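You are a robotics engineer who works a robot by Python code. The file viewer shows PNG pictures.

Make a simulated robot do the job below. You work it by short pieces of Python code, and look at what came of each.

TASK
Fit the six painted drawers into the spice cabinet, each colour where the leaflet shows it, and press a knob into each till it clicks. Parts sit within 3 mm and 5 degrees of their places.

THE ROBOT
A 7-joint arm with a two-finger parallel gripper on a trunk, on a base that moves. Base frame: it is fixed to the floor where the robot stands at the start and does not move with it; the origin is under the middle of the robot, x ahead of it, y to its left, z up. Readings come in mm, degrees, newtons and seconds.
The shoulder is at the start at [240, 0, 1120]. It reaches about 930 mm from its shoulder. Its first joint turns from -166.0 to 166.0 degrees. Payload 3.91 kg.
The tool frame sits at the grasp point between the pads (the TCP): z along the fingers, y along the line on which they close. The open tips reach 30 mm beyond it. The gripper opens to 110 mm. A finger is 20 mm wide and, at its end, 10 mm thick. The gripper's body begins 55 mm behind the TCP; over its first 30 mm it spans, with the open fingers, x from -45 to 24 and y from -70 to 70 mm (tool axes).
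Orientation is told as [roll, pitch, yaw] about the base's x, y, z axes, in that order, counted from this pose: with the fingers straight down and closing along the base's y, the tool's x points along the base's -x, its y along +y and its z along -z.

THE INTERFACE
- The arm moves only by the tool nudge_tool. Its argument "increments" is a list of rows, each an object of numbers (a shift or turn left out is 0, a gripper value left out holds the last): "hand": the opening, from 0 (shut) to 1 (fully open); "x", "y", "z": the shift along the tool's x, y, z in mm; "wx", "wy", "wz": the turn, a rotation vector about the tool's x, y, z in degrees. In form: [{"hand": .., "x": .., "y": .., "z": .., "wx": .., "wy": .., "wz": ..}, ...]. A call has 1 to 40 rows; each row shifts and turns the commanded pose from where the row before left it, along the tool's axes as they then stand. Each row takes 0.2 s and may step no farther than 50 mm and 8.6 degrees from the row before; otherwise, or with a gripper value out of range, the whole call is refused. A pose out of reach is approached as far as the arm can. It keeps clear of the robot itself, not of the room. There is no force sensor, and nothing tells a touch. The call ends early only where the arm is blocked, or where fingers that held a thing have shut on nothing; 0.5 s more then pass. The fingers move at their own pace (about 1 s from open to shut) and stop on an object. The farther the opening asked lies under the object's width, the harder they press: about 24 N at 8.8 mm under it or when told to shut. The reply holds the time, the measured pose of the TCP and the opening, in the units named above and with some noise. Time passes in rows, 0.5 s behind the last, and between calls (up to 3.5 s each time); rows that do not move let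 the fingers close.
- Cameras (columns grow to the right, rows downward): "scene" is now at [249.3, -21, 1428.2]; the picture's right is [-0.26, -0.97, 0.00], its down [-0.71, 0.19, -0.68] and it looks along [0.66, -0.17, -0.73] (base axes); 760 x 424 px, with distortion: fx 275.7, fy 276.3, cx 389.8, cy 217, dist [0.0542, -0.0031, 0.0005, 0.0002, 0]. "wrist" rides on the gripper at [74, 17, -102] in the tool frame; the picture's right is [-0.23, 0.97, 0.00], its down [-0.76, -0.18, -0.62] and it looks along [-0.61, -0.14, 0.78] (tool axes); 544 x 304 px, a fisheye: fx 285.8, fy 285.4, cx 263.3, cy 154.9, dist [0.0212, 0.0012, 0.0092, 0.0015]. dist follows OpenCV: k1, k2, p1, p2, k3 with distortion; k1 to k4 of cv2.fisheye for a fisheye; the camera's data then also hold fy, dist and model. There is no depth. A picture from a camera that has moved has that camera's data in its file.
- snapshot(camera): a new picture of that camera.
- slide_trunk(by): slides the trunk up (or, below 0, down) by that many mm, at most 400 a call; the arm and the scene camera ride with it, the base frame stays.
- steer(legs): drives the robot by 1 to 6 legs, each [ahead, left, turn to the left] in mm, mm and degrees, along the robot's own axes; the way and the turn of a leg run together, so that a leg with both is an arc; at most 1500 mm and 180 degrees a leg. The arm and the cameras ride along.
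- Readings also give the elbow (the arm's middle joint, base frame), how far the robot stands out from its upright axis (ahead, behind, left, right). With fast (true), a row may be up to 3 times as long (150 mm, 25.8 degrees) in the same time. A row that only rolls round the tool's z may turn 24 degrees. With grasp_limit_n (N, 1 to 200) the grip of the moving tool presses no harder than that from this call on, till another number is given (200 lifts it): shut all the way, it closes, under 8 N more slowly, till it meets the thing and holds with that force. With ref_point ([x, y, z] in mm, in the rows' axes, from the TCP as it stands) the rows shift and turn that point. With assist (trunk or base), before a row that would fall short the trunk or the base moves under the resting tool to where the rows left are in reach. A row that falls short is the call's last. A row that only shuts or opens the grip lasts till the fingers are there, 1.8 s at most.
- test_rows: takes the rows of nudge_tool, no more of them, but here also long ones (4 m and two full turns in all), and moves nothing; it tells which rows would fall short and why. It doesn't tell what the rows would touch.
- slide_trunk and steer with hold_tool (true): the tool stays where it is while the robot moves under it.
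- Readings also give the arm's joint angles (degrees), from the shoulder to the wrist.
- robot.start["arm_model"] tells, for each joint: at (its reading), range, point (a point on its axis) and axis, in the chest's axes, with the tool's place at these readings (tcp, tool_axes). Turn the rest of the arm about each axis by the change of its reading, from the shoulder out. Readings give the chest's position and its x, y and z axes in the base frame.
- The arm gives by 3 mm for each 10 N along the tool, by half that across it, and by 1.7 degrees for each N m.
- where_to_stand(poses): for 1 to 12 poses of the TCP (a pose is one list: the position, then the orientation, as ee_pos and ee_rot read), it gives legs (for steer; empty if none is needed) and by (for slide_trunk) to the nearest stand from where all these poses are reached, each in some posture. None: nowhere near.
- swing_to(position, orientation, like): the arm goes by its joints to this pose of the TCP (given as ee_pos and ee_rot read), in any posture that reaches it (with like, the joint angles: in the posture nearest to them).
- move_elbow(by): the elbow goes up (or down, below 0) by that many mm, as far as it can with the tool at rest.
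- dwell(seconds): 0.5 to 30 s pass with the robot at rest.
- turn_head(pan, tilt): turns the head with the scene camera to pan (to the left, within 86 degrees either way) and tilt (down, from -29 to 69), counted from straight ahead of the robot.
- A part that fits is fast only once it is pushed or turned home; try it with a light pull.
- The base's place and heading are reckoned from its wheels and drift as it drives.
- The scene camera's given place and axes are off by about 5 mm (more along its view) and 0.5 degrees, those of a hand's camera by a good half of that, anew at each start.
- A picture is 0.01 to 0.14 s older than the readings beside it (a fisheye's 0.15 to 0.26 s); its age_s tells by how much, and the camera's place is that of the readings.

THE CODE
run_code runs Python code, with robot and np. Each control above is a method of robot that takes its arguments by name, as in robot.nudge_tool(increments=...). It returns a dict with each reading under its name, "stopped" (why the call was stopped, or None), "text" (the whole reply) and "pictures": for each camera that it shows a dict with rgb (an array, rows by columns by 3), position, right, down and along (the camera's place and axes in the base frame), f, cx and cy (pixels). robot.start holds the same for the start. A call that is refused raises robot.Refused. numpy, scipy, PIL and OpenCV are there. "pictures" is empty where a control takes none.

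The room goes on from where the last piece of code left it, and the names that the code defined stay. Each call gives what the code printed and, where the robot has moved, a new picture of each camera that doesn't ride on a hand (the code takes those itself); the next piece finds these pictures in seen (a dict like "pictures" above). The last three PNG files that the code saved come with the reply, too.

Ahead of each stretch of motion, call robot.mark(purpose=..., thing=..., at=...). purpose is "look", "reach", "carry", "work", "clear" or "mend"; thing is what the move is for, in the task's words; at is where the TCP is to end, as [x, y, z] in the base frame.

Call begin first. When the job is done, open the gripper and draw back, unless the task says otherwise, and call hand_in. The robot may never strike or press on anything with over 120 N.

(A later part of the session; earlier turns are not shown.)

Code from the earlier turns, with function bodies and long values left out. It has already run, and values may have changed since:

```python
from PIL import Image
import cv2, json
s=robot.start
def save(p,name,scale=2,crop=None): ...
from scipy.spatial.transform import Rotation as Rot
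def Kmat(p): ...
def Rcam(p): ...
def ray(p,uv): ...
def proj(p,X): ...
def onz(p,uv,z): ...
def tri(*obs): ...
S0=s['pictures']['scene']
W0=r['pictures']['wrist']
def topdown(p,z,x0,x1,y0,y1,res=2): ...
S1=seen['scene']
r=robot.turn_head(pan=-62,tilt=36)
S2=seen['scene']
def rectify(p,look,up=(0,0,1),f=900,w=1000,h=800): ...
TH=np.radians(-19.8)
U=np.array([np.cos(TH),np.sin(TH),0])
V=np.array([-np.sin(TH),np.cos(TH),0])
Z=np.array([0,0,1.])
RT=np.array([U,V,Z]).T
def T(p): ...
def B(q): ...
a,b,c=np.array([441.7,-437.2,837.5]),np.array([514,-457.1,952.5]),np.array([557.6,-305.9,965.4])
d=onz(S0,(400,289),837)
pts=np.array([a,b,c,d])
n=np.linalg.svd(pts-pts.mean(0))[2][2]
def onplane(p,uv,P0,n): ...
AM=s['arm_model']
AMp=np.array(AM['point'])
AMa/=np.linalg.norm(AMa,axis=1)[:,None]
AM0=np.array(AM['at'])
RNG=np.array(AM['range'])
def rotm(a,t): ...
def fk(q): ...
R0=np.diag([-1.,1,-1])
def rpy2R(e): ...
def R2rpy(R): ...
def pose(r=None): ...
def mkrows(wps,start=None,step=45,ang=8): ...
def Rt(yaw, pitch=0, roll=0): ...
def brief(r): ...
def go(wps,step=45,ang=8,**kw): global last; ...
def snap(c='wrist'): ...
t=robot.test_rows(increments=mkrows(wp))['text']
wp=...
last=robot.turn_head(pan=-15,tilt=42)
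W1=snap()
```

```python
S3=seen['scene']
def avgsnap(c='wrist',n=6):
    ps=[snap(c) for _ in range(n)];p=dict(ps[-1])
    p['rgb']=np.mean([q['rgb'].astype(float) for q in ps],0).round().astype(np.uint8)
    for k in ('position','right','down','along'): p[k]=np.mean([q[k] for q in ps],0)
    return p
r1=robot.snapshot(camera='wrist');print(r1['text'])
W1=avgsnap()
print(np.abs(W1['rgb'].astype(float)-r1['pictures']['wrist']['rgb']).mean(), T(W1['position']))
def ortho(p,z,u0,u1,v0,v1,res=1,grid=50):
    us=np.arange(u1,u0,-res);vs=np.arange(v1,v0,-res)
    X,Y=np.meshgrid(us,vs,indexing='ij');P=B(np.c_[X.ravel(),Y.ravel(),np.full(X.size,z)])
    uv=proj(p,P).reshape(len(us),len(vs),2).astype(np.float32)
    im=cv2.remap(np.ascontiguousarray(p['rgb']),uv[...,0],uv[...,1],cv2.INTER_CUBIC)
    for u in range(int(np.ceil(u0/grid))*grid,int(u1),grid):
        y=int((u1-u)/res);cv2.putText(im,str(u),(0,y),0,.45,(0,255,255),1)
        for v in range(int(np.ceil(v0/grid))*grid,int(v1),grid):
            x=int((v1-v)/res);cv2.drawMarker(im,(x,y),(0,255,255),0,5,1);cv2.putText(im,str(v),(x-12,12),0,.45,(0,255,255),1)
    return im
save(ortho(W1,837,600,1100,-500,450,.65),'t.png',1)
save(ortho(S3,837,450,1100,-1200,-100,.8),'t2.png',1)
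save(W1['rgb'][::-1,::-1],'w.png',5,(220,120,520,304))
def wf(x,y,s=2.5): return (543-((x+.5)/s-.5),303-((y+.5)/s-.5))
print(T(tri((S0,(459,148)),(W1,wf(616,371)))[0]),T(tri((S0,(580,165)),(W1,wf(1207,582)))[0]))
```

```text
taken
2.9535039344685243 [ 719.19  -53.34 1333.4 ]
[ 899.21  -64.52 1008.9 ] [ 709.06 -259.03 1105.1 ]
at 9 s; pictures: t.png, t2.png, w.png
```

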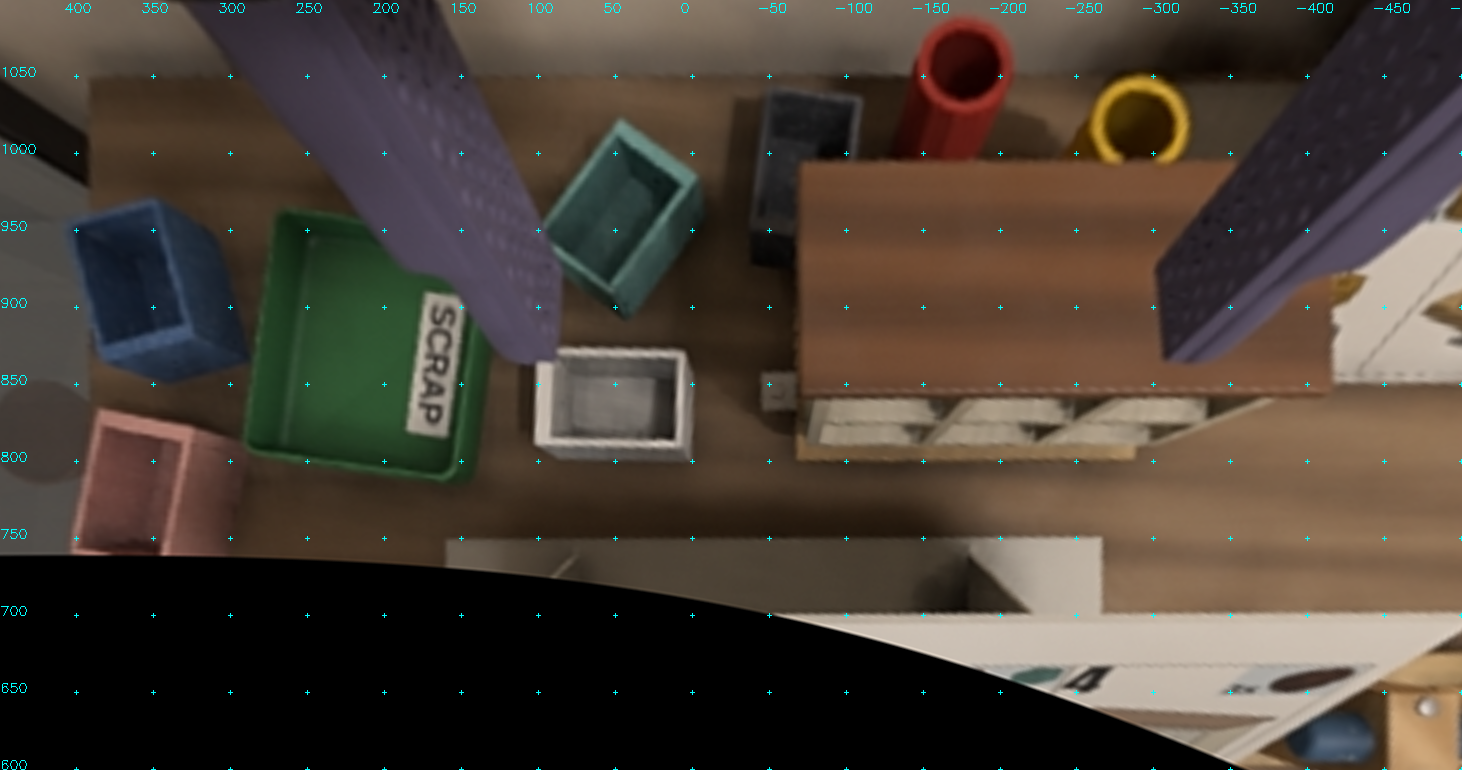

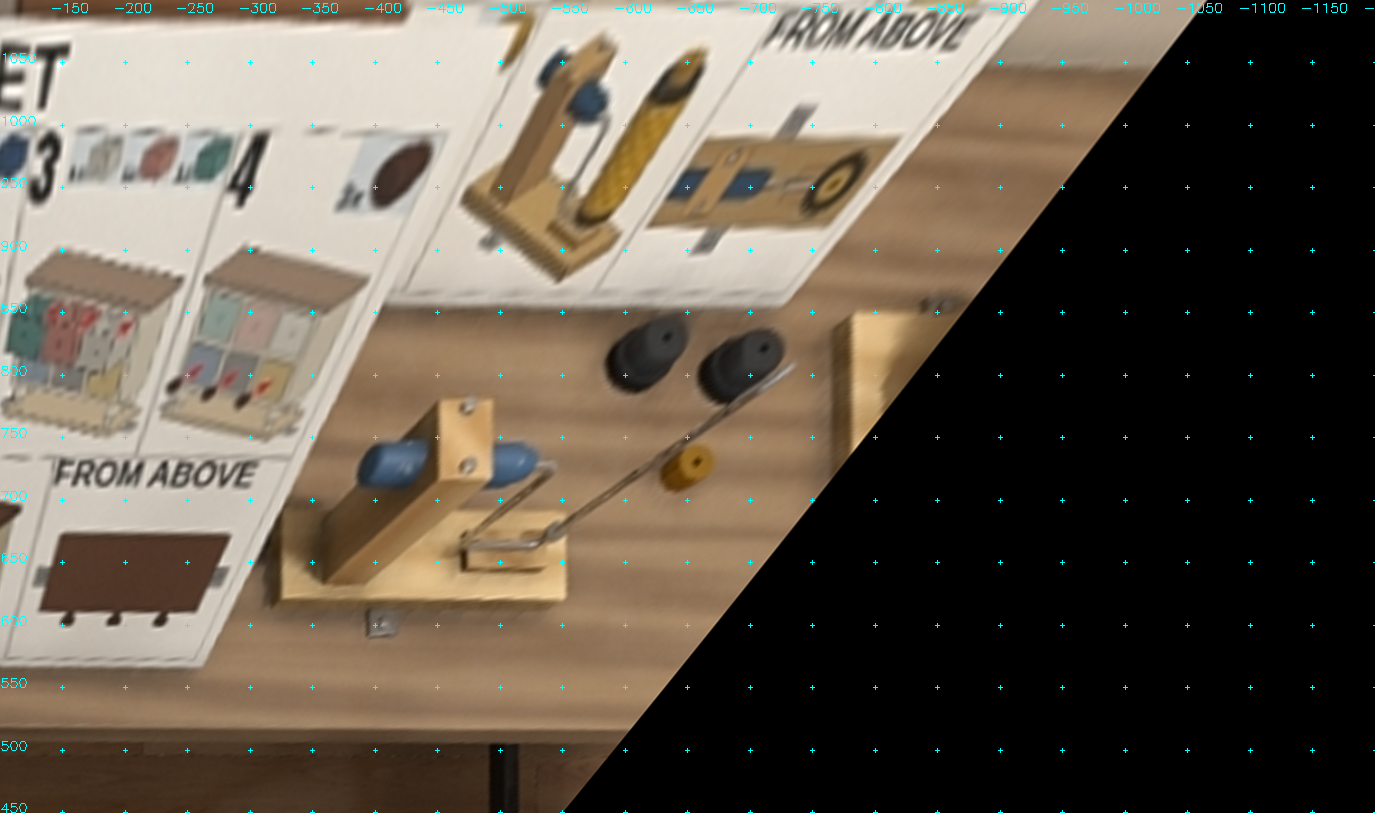

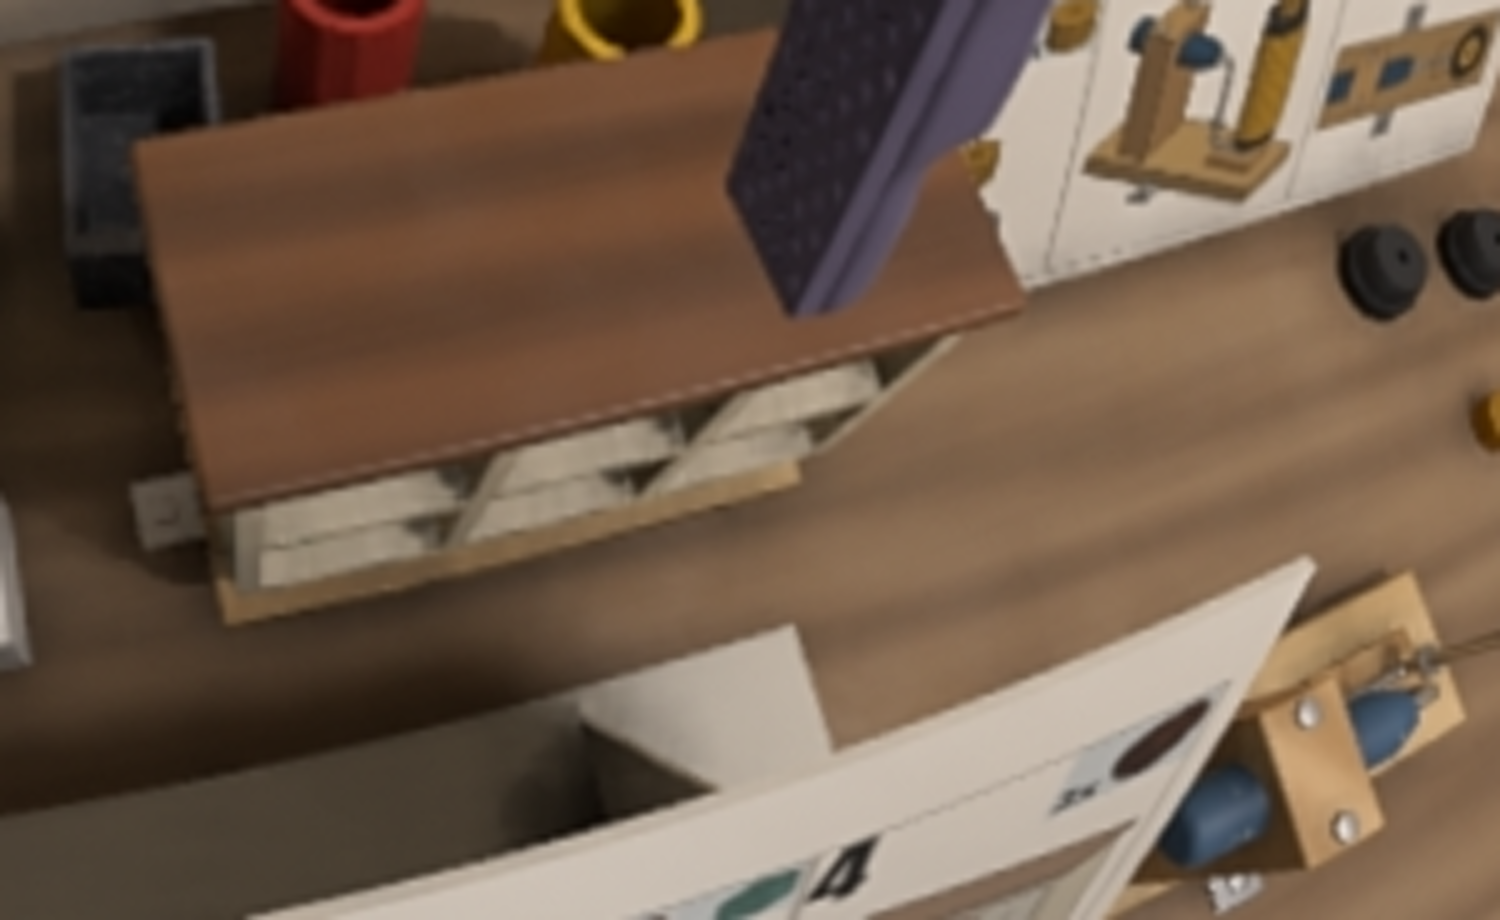

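```python
S3=avgsnap('scene')
def zoom(p,box,sc,name,pts=None,lines=None,flip=False):
    x0,y0,x1,y1=box
    im=cv2.resize(np.ascontiguousarray(p['rgb'][y0:y1,x0:x1]),None,fx=sc,fy=sc,interpolation=cv2.INTER_CUBIC)
    f=lambda uv:(int(round((uv[0]-x0+.5)*sc-.5)),int(round((uv[1]-y0+.5)*sc-.5)))
    st=10 if sc>=6 else 20
    for x in range(-(-x0//st)*st,x1,st): cv2.putText(im,str(x),(f((x,0))[0]-12,22),0,.4,(0,255,255),1);cv2.line(im,(f((x,0))[0],0),(f((x,0))[0],8),(0,255,255))
    for y in range(-(-y0//st)*st,y1,st): cv2.putText(im,str(y),(10,f((0,y))[1]+4),0,.4,(0,255,255),1);cv2.line(im,(0,f((0,y))[1]),(8,f((0,y))[1]),(0,255,255))
    for q in (pts if pts is not None else []): cv2.drawMarker(im,f(q),(0,255,0),0,9,1)
    Image.fromarray(im).save(name)
X,e=tri((S0,(302,148)),(S1,(599,202)),(W1,wf(55,402)));print(T(X),e)
zf=X[2]
print([T(onz(S0,uv,zf)) for uv in[(108,222),(257,235),(302,148),(194,142)]])
print([T(onz(S1,uv,zf)) for uv in[(424,169),(496,243),(599,202),(510,145)]])
print('table far corner',T(tri((S1,(611,224)),(W1,wf(126,408)))[0]))
print('yellow ring',T(tri((S0,(696,255)),(W0,(61,134)),(W1,wf(1301,509)))[0]))
print('tex leaflet br',T(tri((S3,(697,246.5)),(W0,(54,172)),(W1,wf(1288,376)))[0]))
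print('wall base',T(onz(S1,(410,218),0)),T(onz(S1,(414,291),0)))
zoom(S3,(90,160,340,390),4,'a.png');zoom(S3,(480,170,600,340),6,'b.png');zoom(W1,(40,0,180,90),9,'c.png')
```

```text
[1046.94  448.88  876.2 ] [2.4, 3.4, 0.4]
[array([674.34, 829.61, 876.2 ]), array([662.52, 441.47, 876.2 ]), array([1058.38,  446.95,  876.2 ]), array([1054.53,  829.79,  876.2 ])]
[array([654.44, 827.47, 876.2 ]), array([652.31, 449.95, 876.2 ]), array([1035.44,  450.61,  876.2 ]), array([1039.75,  825.26,  876.2 ])]
table far corner [1055.04  398.65  825.7 ]
yellow ring [ 718.53 -644.61  849.6 ]
tex leaflet br [ 844.6  -716.67  854.2 ]
wall base [ 959.05 1407.6     0.  ] [691.32 858.44   0.  ]
at 9 s; pictures: a.png, b.png, c.png
```

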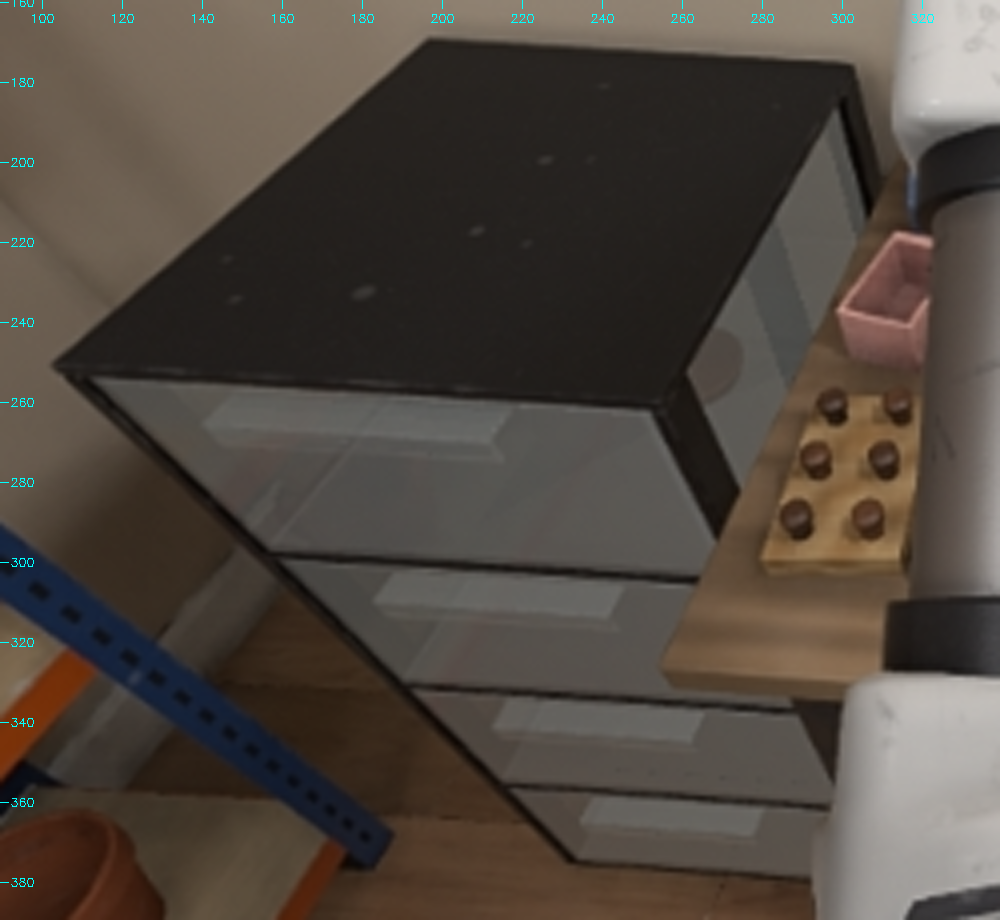

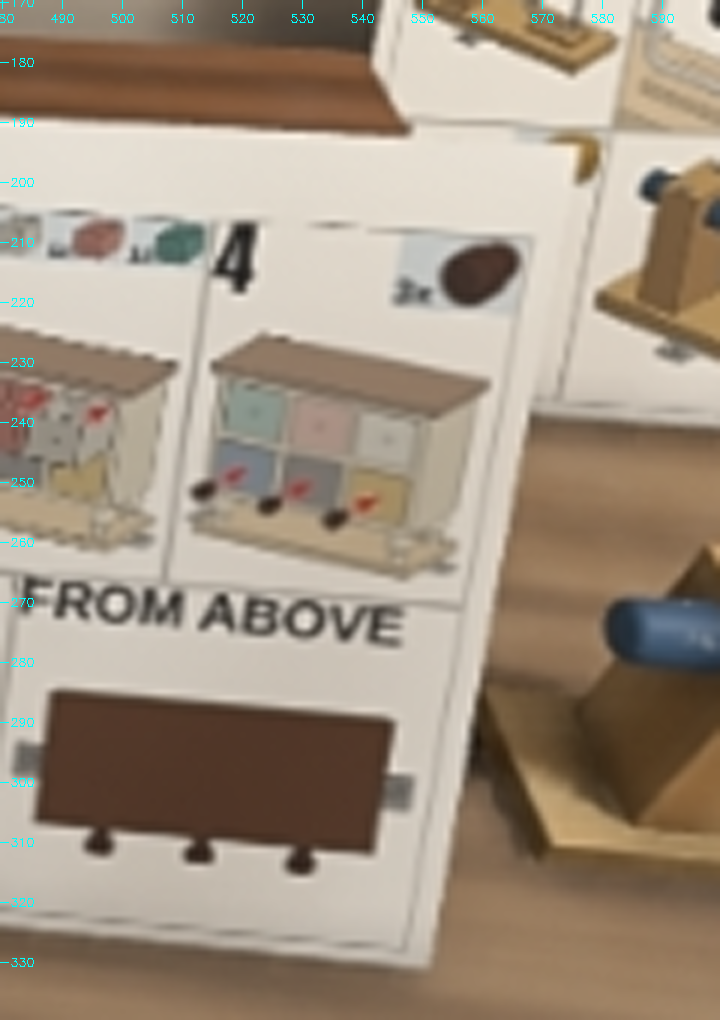

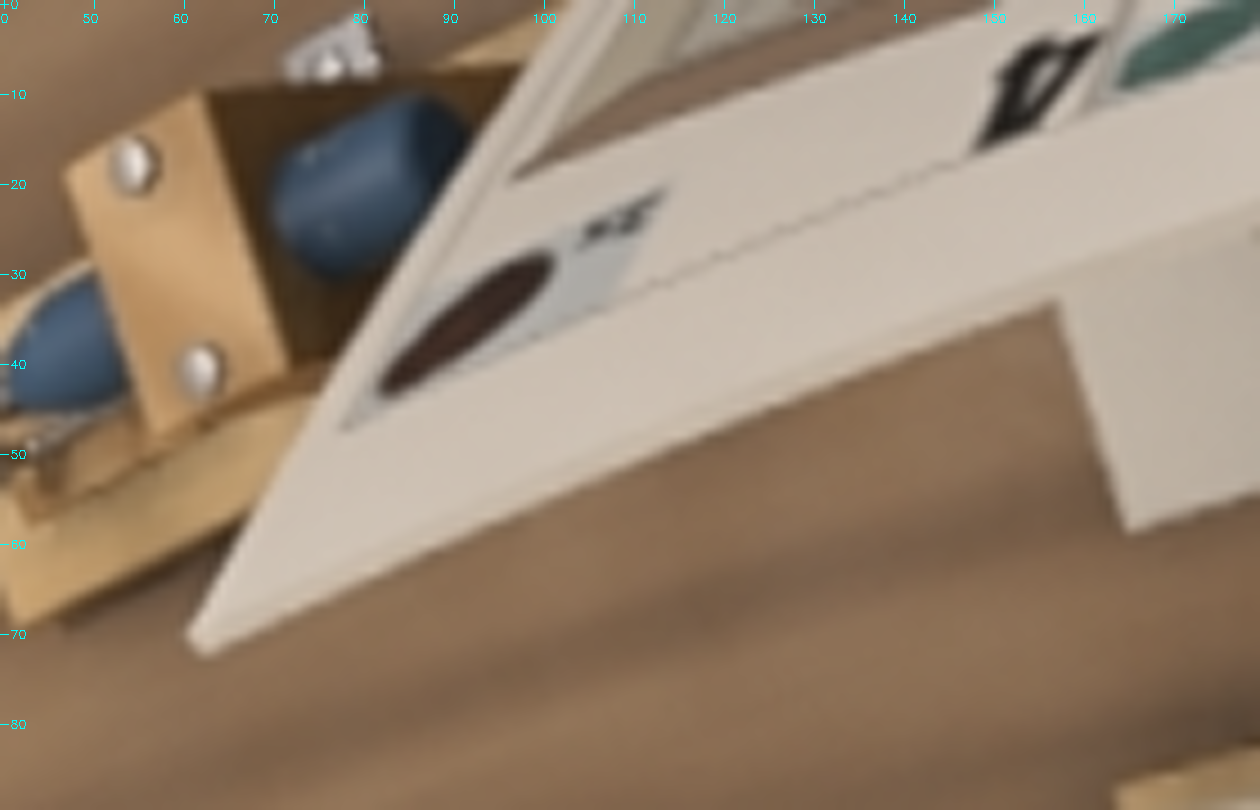

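```python
zoom(S1,(370,0,500,300),3,'a.png')
print([T(onz(S3,uv,0)) for uv in [(155,305),(135,335),(120,357),(232,374),(290,378),(182,376),(187,367)]])
for vv in (1380,1400,1420): print([T(onplane(S1,uv,B([0,vv,0]),V)) for uv in [(446,2),(437,80),(429,160)]])
print(T(ray(S2,(491,140))),T(S2['position']))
from scipy.optimize import least_squares
def ik(p,R,chest,head,q0,j3=None,w=0.02):
    Rb=Rot.from_euler('z',head,degrees=True).as_matrix();pl=Rb.T@(p-chest);Rl=Rb.T@R
    def res(q):
        t,Rq,_,_=fk(q)
        e=[t-pl,300*Rot.from_matrix(Rl.T@Rq).as_rotvec(),w*(q-q0)]
        if j3 is not None:e.append([q[2]-j3])
        return np.concatenate(e)
    o=least_squares(res,np.clip(q0,RNG[:,0]+.1,RNG[:,1]-.1),bounds=(RNG[:,0],RNG[:,1]))
    P=fk(o.x)[2]
    return o.x.round(),round(float(np.linalg.norm(o.fun[:6])),1),T(Rb@P[3]+chest).round()
def stand(u,v,h=0,z=1120):
    hd=np.degrees(TH)+h
    return B([u,v,z])+137*np.array([np.cos(np.radians(hd)),np.sin(np.radians(hd)),0]),hd
q0=np.array(last['joint angles'])
Rg=Rt(0,-29,-90);print(T(Rg.T))
for st in [(0,0,19.8,1168),(120,-50,0,1168),(150,-100,0,1168),(170,-100,0,1168)]:
  for z in (1090,1180):
    for j3 in (80,100,120):
        print(st,z,ik(B([702,-52,z]),Rg,*stand(*st),q0,j3))
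```

```text
[array([ 991.48, 1442.85,    0.  ]), array([ 826.78, 1420.04,    0.  ]), array([ 723.02, 1406.74,    0.  ]), array([678.75, 841.93,   0.  ]), array([679.19, 567.51,   0.  ]), array([ 658.52, 1064.12,    0.  ]), array([ 696.02, 1066.29,    0.  ])]
[array([1040.41, 1380.  , 1253.45]), array([1041.27, 1380.  ,  953.71]), array([1050. , 1380. ,  490.4])]
[array([1053.97, 1400.  , 1250.58]), array([1054.84, 1400.  ,  946.02]), array([1063.72, 1400.  ,  475.27])]
[array([1067.53, 1420.  , 1247.7 ]), array([1068.42, 1420.  ,  938.33]), array([1077.43, 1420.  ,  460.14])]
[ 0.43 -0.84 -0.33] [ 226.97   -3.1  1444.9 ]
[[-0.   -1.    0.  ]
 [-0.87  0.    0.48]
 [-0.48  0.   -0.87]]
(0, 0, 19.8, 1168) 1090 (array([ -7.,  96.,  82.,  79.,  60., 115.,  30.]), 0.7, array([ 558.,  210., 1211.]))
(0, 0, 19.8, 1168) 1090 (array([ -7., 111., 100.,  79.,  46., 104.,  39.]), 0.0, array([ 542.,  200., 1289.]))
(0, 0, 19.8, 1168) 1090 (array([ -1., 124., 120.,  79.,  30.,  95.,  50.]), 0.0, array([ 522.,  162., 1354.]))
(0, 0, 19.8, 1168) 1180 (array([ -6., 111.,  88.,  73.,  46., 115.,  34.]), 3.9, array([ 540.,  196., 1299.]))
(0, 0, 19.8, 1168) 1180 (array([ -5., 119., 100.,  72.,  38., 110.,  41.]), 0.0, array([ 525.,  181., 1339.]))
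(0, 0, 19.8, 1168) 1180 (array([ -3., 124., 108.,  71.,  32., 108.,  46.]), 3.7, array([ 517.,  166., 1360.]))
(120, -50, 0, 1168) 1090 (array([-57.,  98.,  80., 113.,  53., 110.,  27.]), 0.0, array([ 579.,  230., 1226.]))
(120, -50, 0, 1168) 1090 (array([-58., 124.,  97., 113.,  39.,  92.,  45.]), 0.6, array([ 547.,  186., 1366.]))
(120, -50, 0, 1168) 1090 (array([-57., 124.,  98., 112.,  39.,  92.,  45.]), 5.0, array([ 550.,  184., 1365.]))
(120, -50, 0, 1168) 1180 (array([-59., 117.,  80., 107.,  38., 109.,  36.]), 0.0, array([ 548.,  206., 1338.]))
(120, -50, 0, 1168) 1180 (array([-60., 124.,  85., 107.,  35., 105.,  42.]), 3.1, array([ 536.,  190., 1372.]))
(120, -50, 0, 1168) 1180 (array([-60., 124.,  86., 106.,  34., 105.,  42.]), 7.2, array([ 538.,  188., 1371.]))
(150, -100, 0, 1168) 1090 (array([-67., 100.,  80., 118.,  52., 111.,  32.]), 0.0, array([ 556.,  212., 1237.]))
(150, -100, 0, 1168) 1090 (array([-68., 124.,  94., 118.,  41.,  93.,  49.]), 1.3, array([ 531.,  166., 1367.]))
(150, -100, 0, 1168) 1090 (array([-68., 124.,  95., 118.,  41.,  93.,  49.]), 5.7, array([ 534.,  164., 1367.]))
(150, -100, 0, 1168) 1180 (array([-71., 122.,  80., 112.,  36., 107.,  44.]), 0.0, array([ 519.,  174., 1364.]))
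(150, -100, 0, 1168) 1180 (array([-71., 124.,  82., 112.,  36., 106.,  46.]), 3.8, array([ 518.,  168., 1373.]))
(150, -100, 0, 1168) 1180 (array([-70., 124.,  83., 112.,  36., 106.,  47.]), 7.9, array([ 520.,  167., 1373.]))
(170, -100, 0, 1168) 1090 (array([-70., 102.,  80., 122.,  50., 108.,  32.]), 0.0, array([ 561.,  217., 1248.]))
(170, -100, 0, 1168) 1090 (array([-71., 124.,  92., 122.,  41.,  92.,  48.]), 1.8, array([ 537.,  172., 1368.]))
(170, -100, 0, 1168) 1090 (array([-70., 124.,  93., 121.,  41.,  92.,  48.]), 6.2, array([ 540.,  171., 1368.]))
(170, -100, 0, 1168) 1180 (array([-74., 124.,  79., 116.,  35., 105.,  45.]), 0.3, array([ 520.,  174., 1375.]))
(170, -100, 0, 1168) 1180 (array([-74., 124.,  80., 116.,  35., 105.,  45.]), 4.4, array([ 523.,  174., 1375.]))
(170, -100, 0, 1168) 1180 (array([-73., 124.,  81., 115.,  35., 105.,  45.]), 8.5, array([ 526.,  173., 1374.]))
at 9 s; pictures: a.png
```

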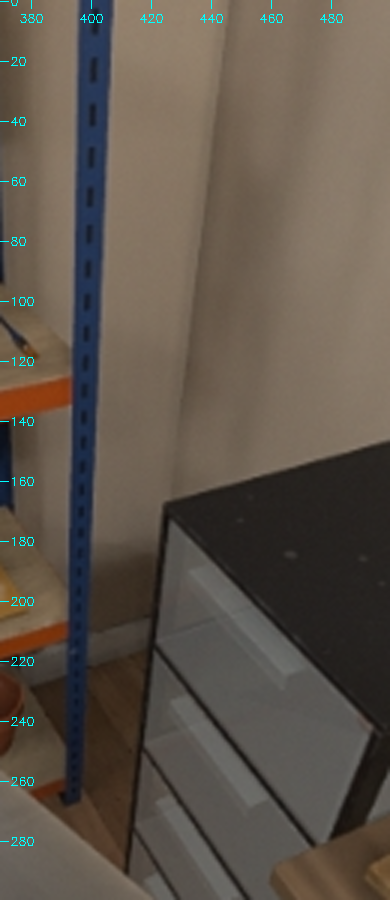

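```python
Rg=Rt(0,-28,-90);zg=T(Rg[:,2]);top=np.array([710.5,-53,1104])
pre=top-65*zg;gr=top+24*zg
wp=[(B(pre),Rg,{'hand':44})]
t=robot.test_rows(increments=mkrows(wp+[(B(gr),Rg),(B(gr+[0,0,50]),Rg)]))['text'];print(t)
if 'every' in t:
    robot.mark(purpose='reach',thing='leaflet',at=B(gr).tolist())
    go(wp);W2=avgsnap();zoom(W2,(0,0,544,304),2.5,'w.png',pts=proj(W2,B([top+[0,d,0] for d in (-20,0,50,100,150,207)])))
```

```text
every row is in reach
t 12.0 T [ 742.3  -55.1 1159.4] rot [28.2, 0.0, 70.0] w 43.6 q [4.3, 123.3, 112.0, 57.1, 33.3, 114.6, 50.4] elbowT [ 530.  130. 1308.] chest [139.0, -1.0, 1119.9]
at 12 s; pictures: scene, w.png
```

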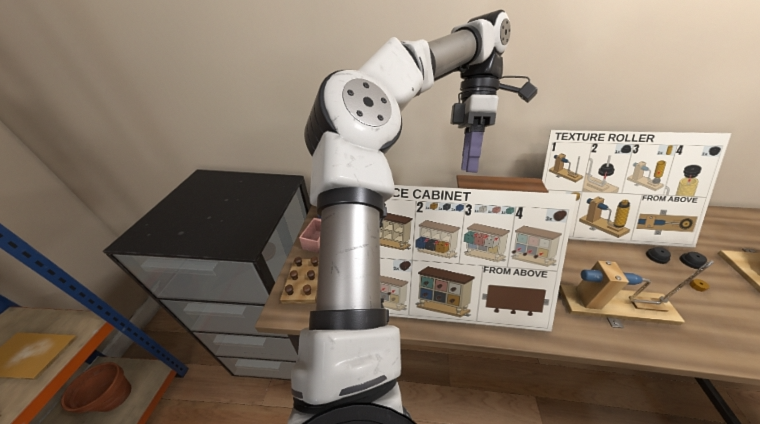

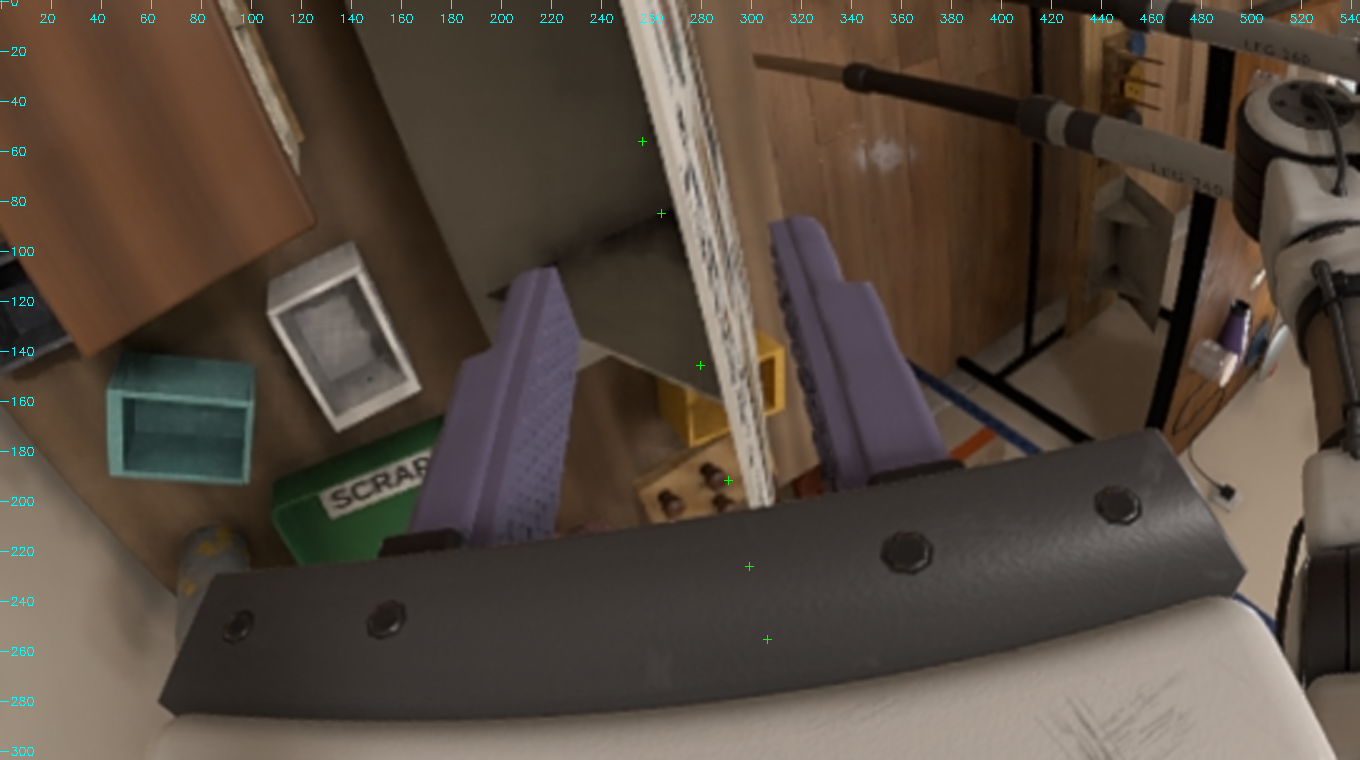

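```python
p,R=pose();W2['tool']=(p,R)
print(R.T@(W2['position']-p), R.T@Rcam(W2))
w=43.6
tips=[p+R@np.array([x,y*w/2,30]) for x in (10,-10) for y in (-1,1)]
print(proj(W2,tips))
zoom(W2,(180,20,360,180),7,'w.png',pts=list(proj(W2,tips))+list(proj(W2,B([top+[0,d,0] for d in (-20,0,50)]))))
```

```text
[  72.76   18.9  -104.13] [[-0.23 -0.76 -0.61]
 [ 0.97 -0.18 -0.14]
 [ 0.   -0.62  0.78]]
[[215.73 101.07]
 [296.97  83.86]
 [226.77 131.31]
 [303.01 116.4 ]]
at 12 s; pictures: w.png
```

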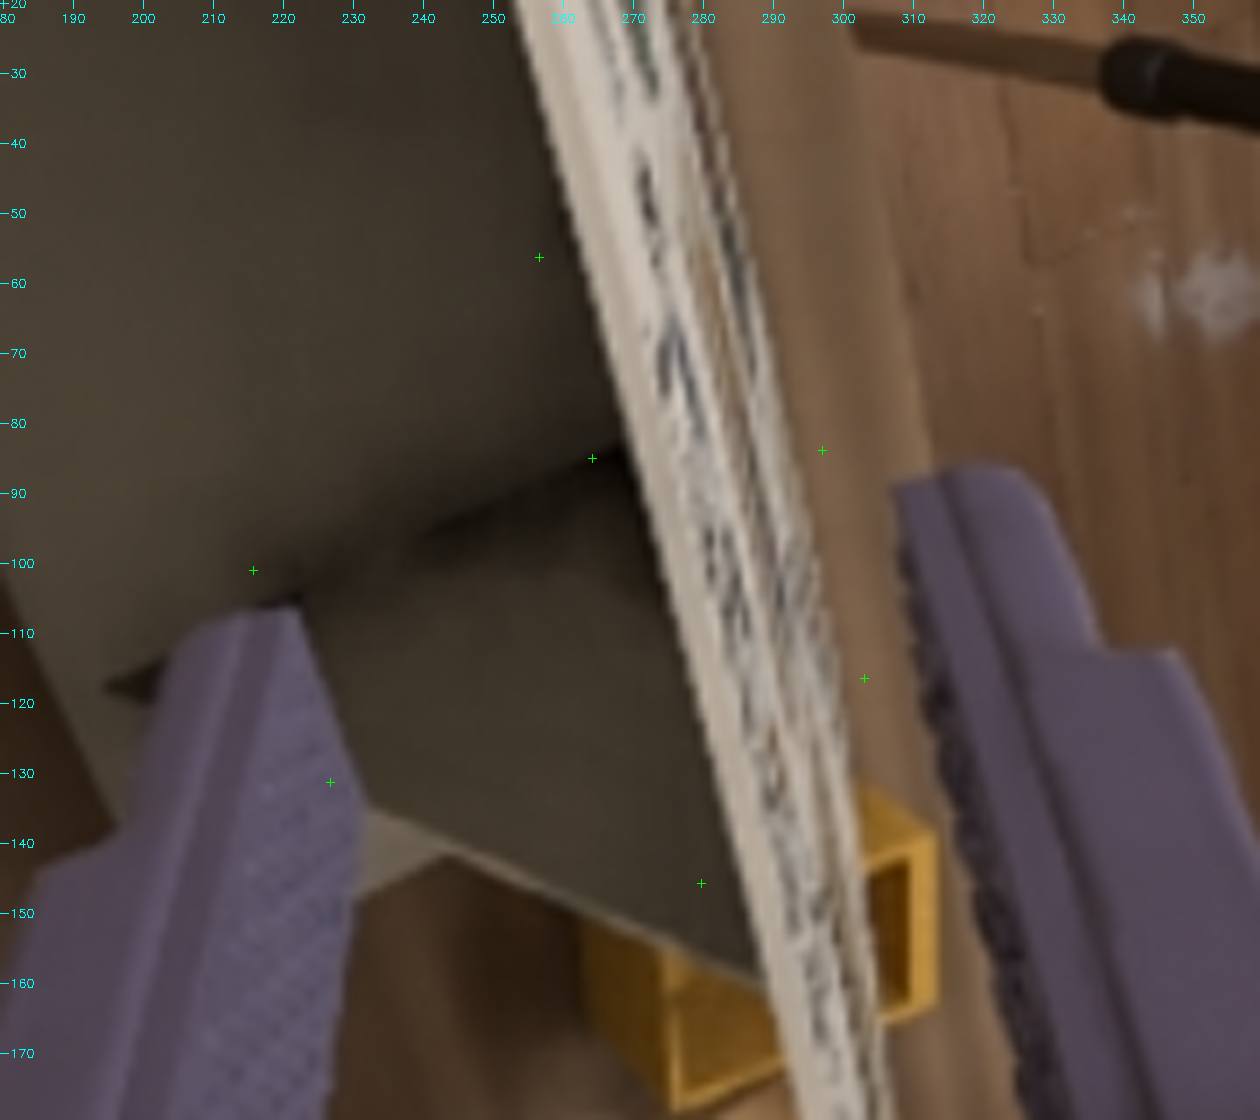

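```python
go([(B(gr-10*zg),Rg),(B(gr),Rg),(B(gr),Rg,{'hand':0})],step=30)
robot.mark(purpose='carry',thing='leaflet',at=B(gr+[0,0,10]).tolist())
p,R=pose();Pgrasp=(p,R)
go([(p+[0,0,10],R)],step=4)
W3=avgsnap();zoom(W3,(0,0,544,304),2,'w.png');S4=avgsnap('scene');zoom(S4,(480,170,600,340),6,'b.png')
```

```text
t 14.3 T [ 698.6  -50.4 1087.5] rot [29.3, 0.1, 70.4] w 2.7 q [-6.6, 115.2, 99.5, 77.2, 40.8, 106.5, 39.1] elbowT [ 534.  195. 1269.] chest [138.7, -1.0, 1119.9]  
t 15.2 T [ 697.7  -51.3 1092.8] rot [27.8, -0.1, 70.3] w 2.7 q [-7.2, 116.2, 98.8, 78.0, 41.4, 105.7, 38.9] elbowT [ 533.  196. 1274.] chest [139.0, -1.0, 1119.7]
at 15 s; pictures: scene, w.png, b.png
```

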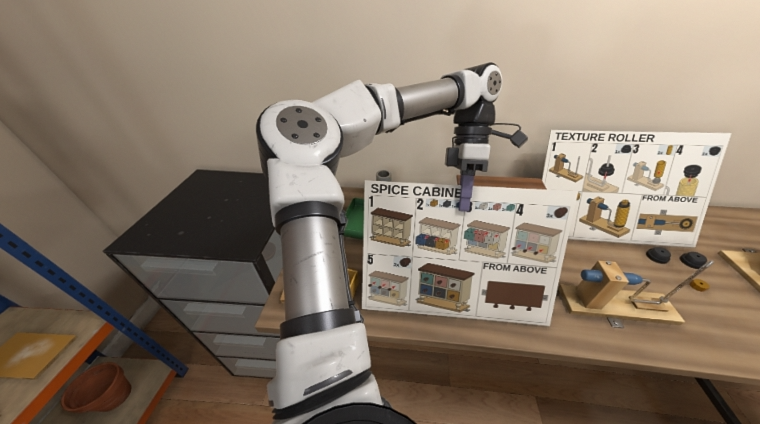

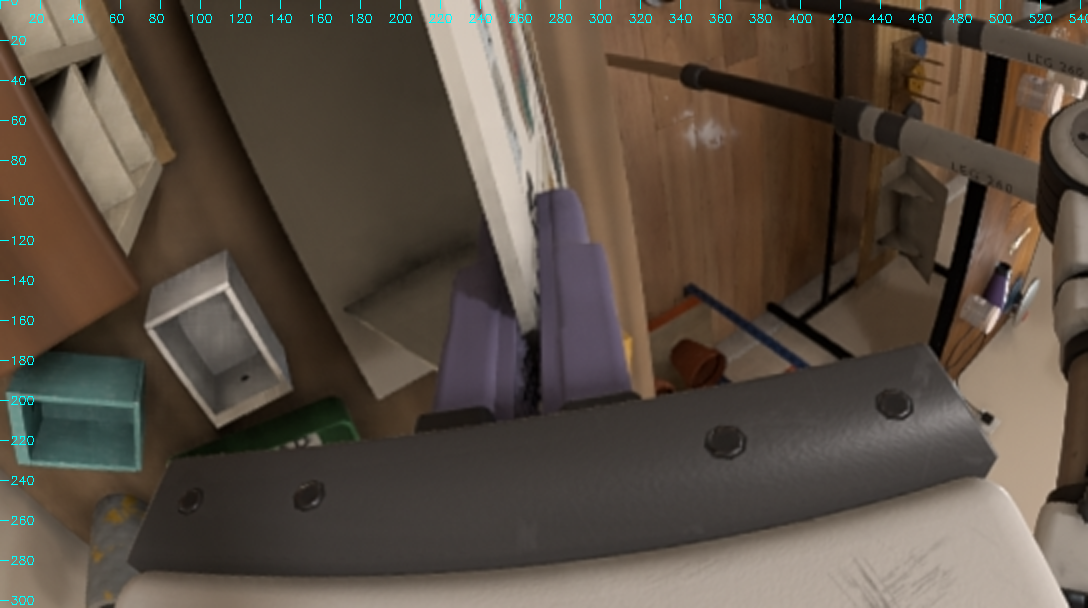

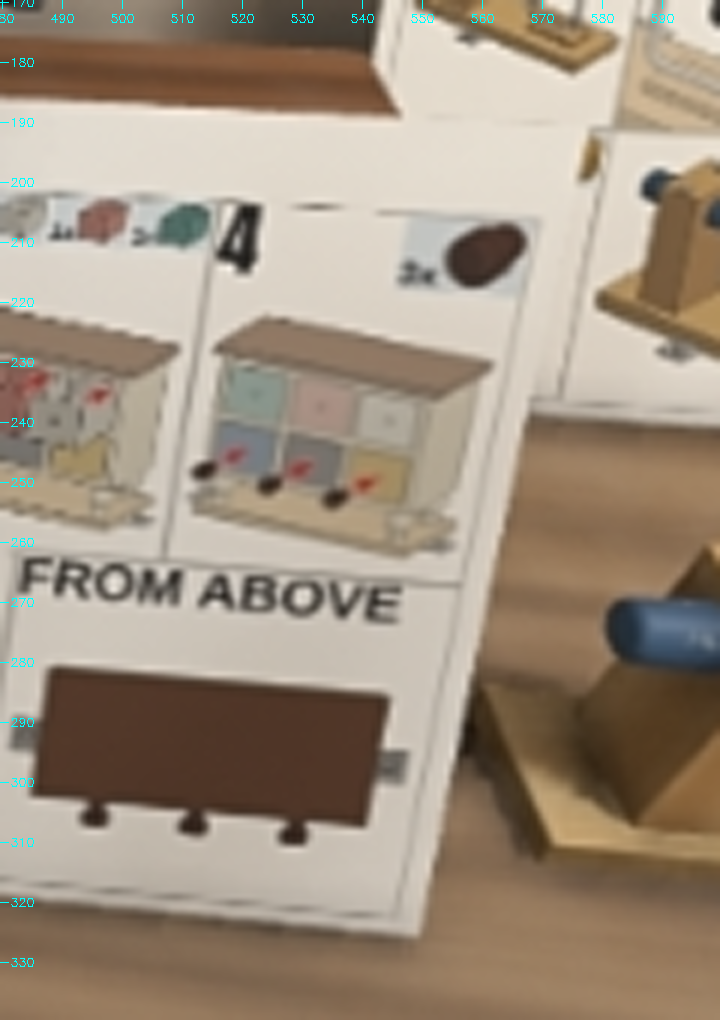

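```python
save(S4,'b.png',6.5,(358,176,580,330))
cmd=pose()
def go(wps,step=45,ang=8,test=True,**kw):
    global last,cmd
    rows=mkrows(wps,start=cmd,step=step,ang=ang)
    if test:
        t=robot.test_rows(increments=rows)['text']
        if 'every row' not in t: raise RuntimeError(t)
    last=robot.nudge_tool(increments=rows,**kw);brief(last)
    Rl=[w[1] for w in wps if w[1] is not None]
    cmd=(np.array(wps[-1][0],float),Rl[-1] if Rl else cmd[1])
    p,R=pose();print('   err',T(p-cmd[0]),T(np.degrees(Rot.from_matrix(R@cmd[1].T).as_rotvec())))
    if last['stopped']: raise RuntimeError(last['text'])
    return last
def tst(wps,start=None): 
    rows=mkrows(wps,start=start or cmd);print(len(rows),robot.test_rows(increments=rows)['text'])
tst([(B([690,-40,1135]),Rg),(B([655,360,1135]),Rg)])
```

```text
10 every row is in reach
at 15 s; pictures: scene, b.png
```

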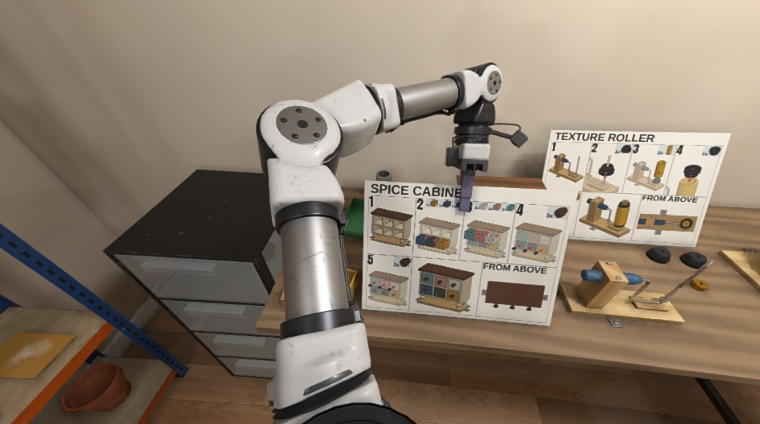

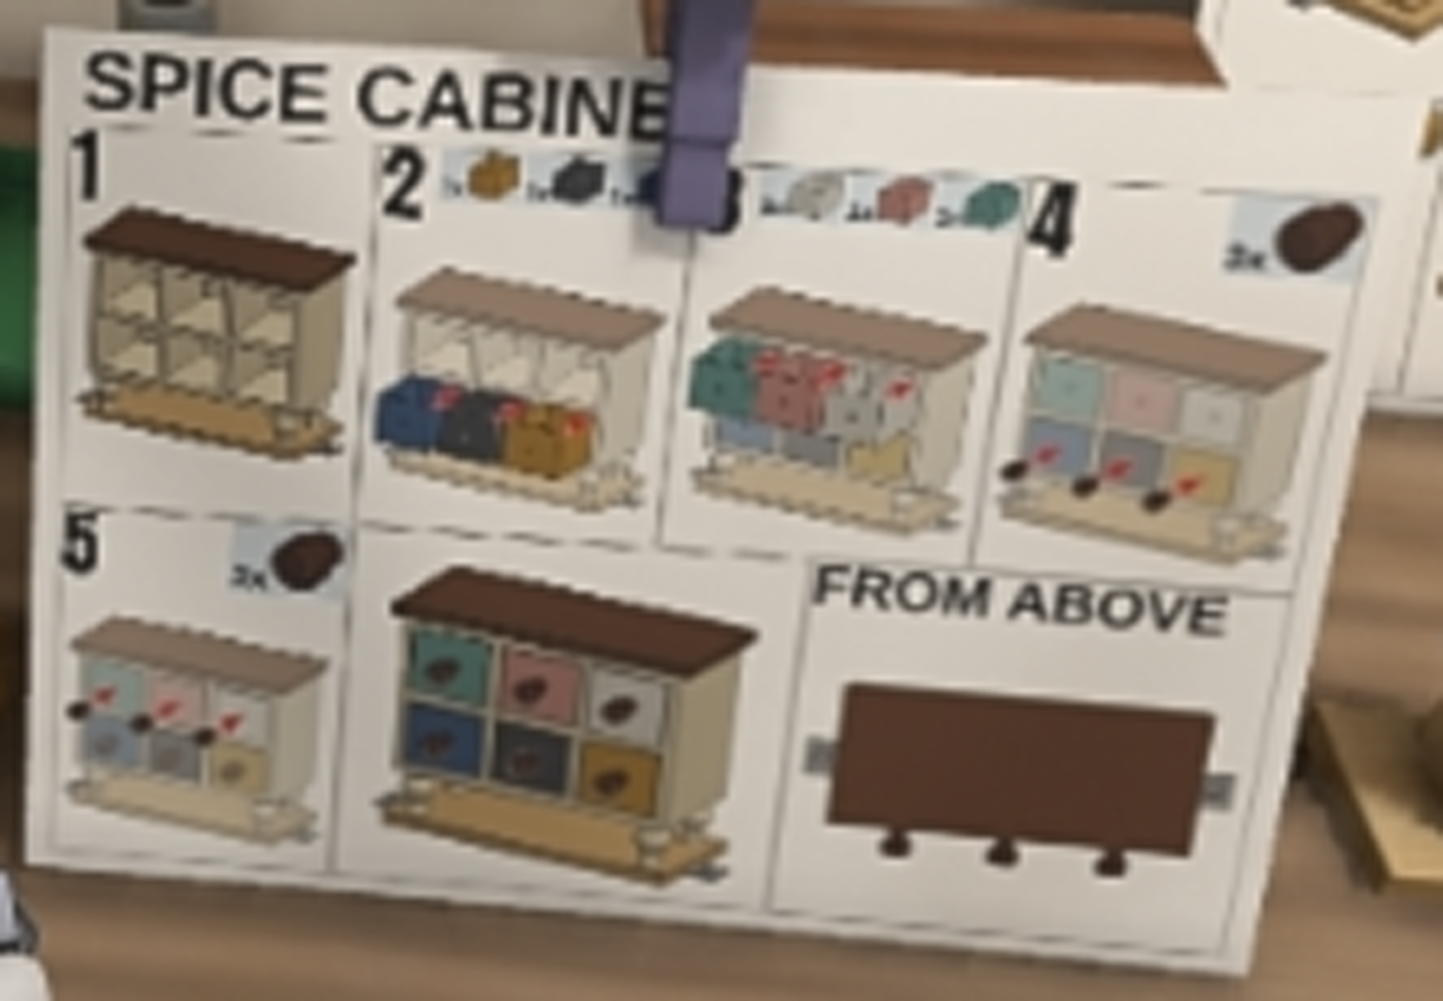

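```python
robot.mark(purpose='carry',thing='leaflet',at=B([805,690,1124]).tolist())
last=robot.slide_trunk(by=45);brief(last);cmd=(cmd[0]+[0,0,45],cmd[1])
go([(B([694,-50,1165]),Rg,{'step':20}),(B([688,-30,1180]),Rg),(B([655,360,1180]),Rg)],step=35)
S5=avgsnap('scene');save(S5,'b.png',2)
```

```text
t 16.3 T [ 699.4  -50.4 1138.2] rot [27.8, 0.1, 70.3] w 2.7 q [-7.1, 116.1, 98.7, 77.7, 41.3, 106.0, 39.0] elbowT [ 529.  198. 1319.] chest [139.2, 0.8, 1164.3]  
t 19.9 T [ 657.7  360.2 1178.6] rot [28.0, 0.1, 70.3] w 2.7 q [-43.8, 123.6, 106.9, 70.7, 52.2, 115.3, 88.7] elbowT [ 394.  339. 1355.] chest [139.0, 0.8, 1164.8]  
   err [ 2.68  0.17 -1.4 ] [-0.1 -0.   0.1]
at 20 s; pictures: scene, b.png
```

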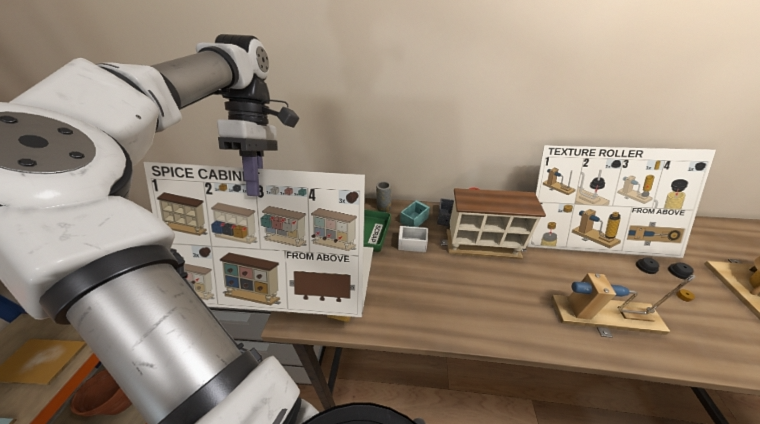

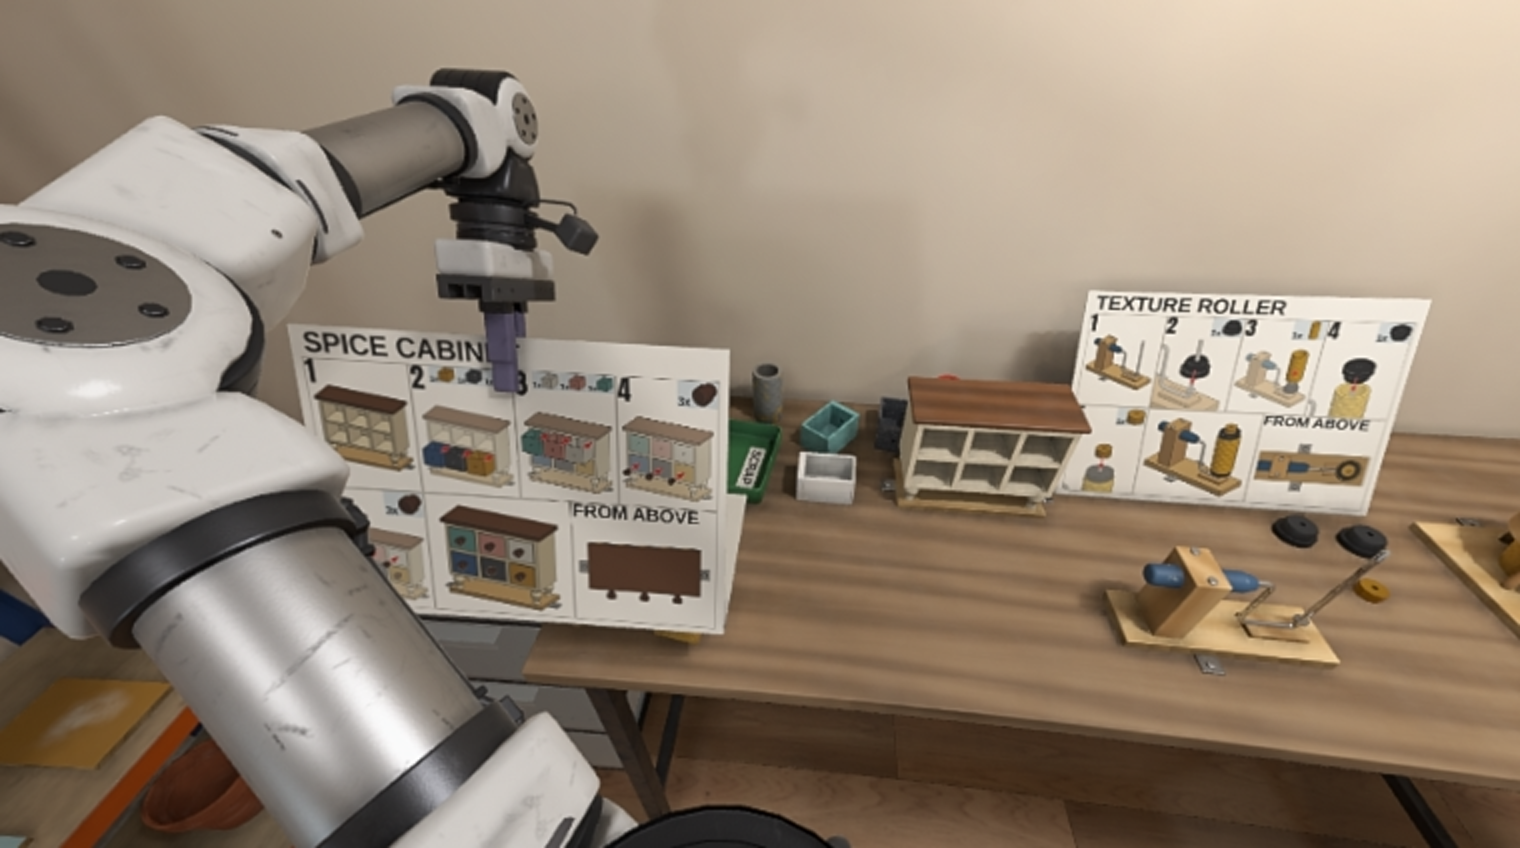

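```python
def steerT(du,dv,dh=0,**kw):
    global last,cmd
    h=last['robot x, y, heading'][2]
    d=Rot.from_euler('z',-(h+dh/2),degrees=True).apply(B([du,dv,0]))
    if dh: a=np.radians(dh)/2;d*=a/np.sin(a)
    last=robot.steer(legs=[[float(d[0]),float(d[1]),float(dh)]],**kw);brief(last)
    b=last['robot x, y, heading'];print('base',T([b[0],b[1],0]),b[2]);cmd=pose()
steerT(140,330)
S6=avgsnap('scene');zoom(S6,(150,140,500,424),4,'b.png');W4=avgsnap();zoom(W4,(0,0,544,304),2,'w.png')
```

```text
t 22.6 T [ 791.8  684.  1179. ] rot [28.0, 0.0, 70.3] w 2.7 q [-43.7, 123.6, 106.9, 70.8, 52.2, 115.3, 88.6] elbowT [ 529.  667. 1355.] chest [376.5, 258.7, 1164.3]  
base [141.48 321.74   0.  ] -0.1
at 23 s; pictures: scene, b.png, w.png
```

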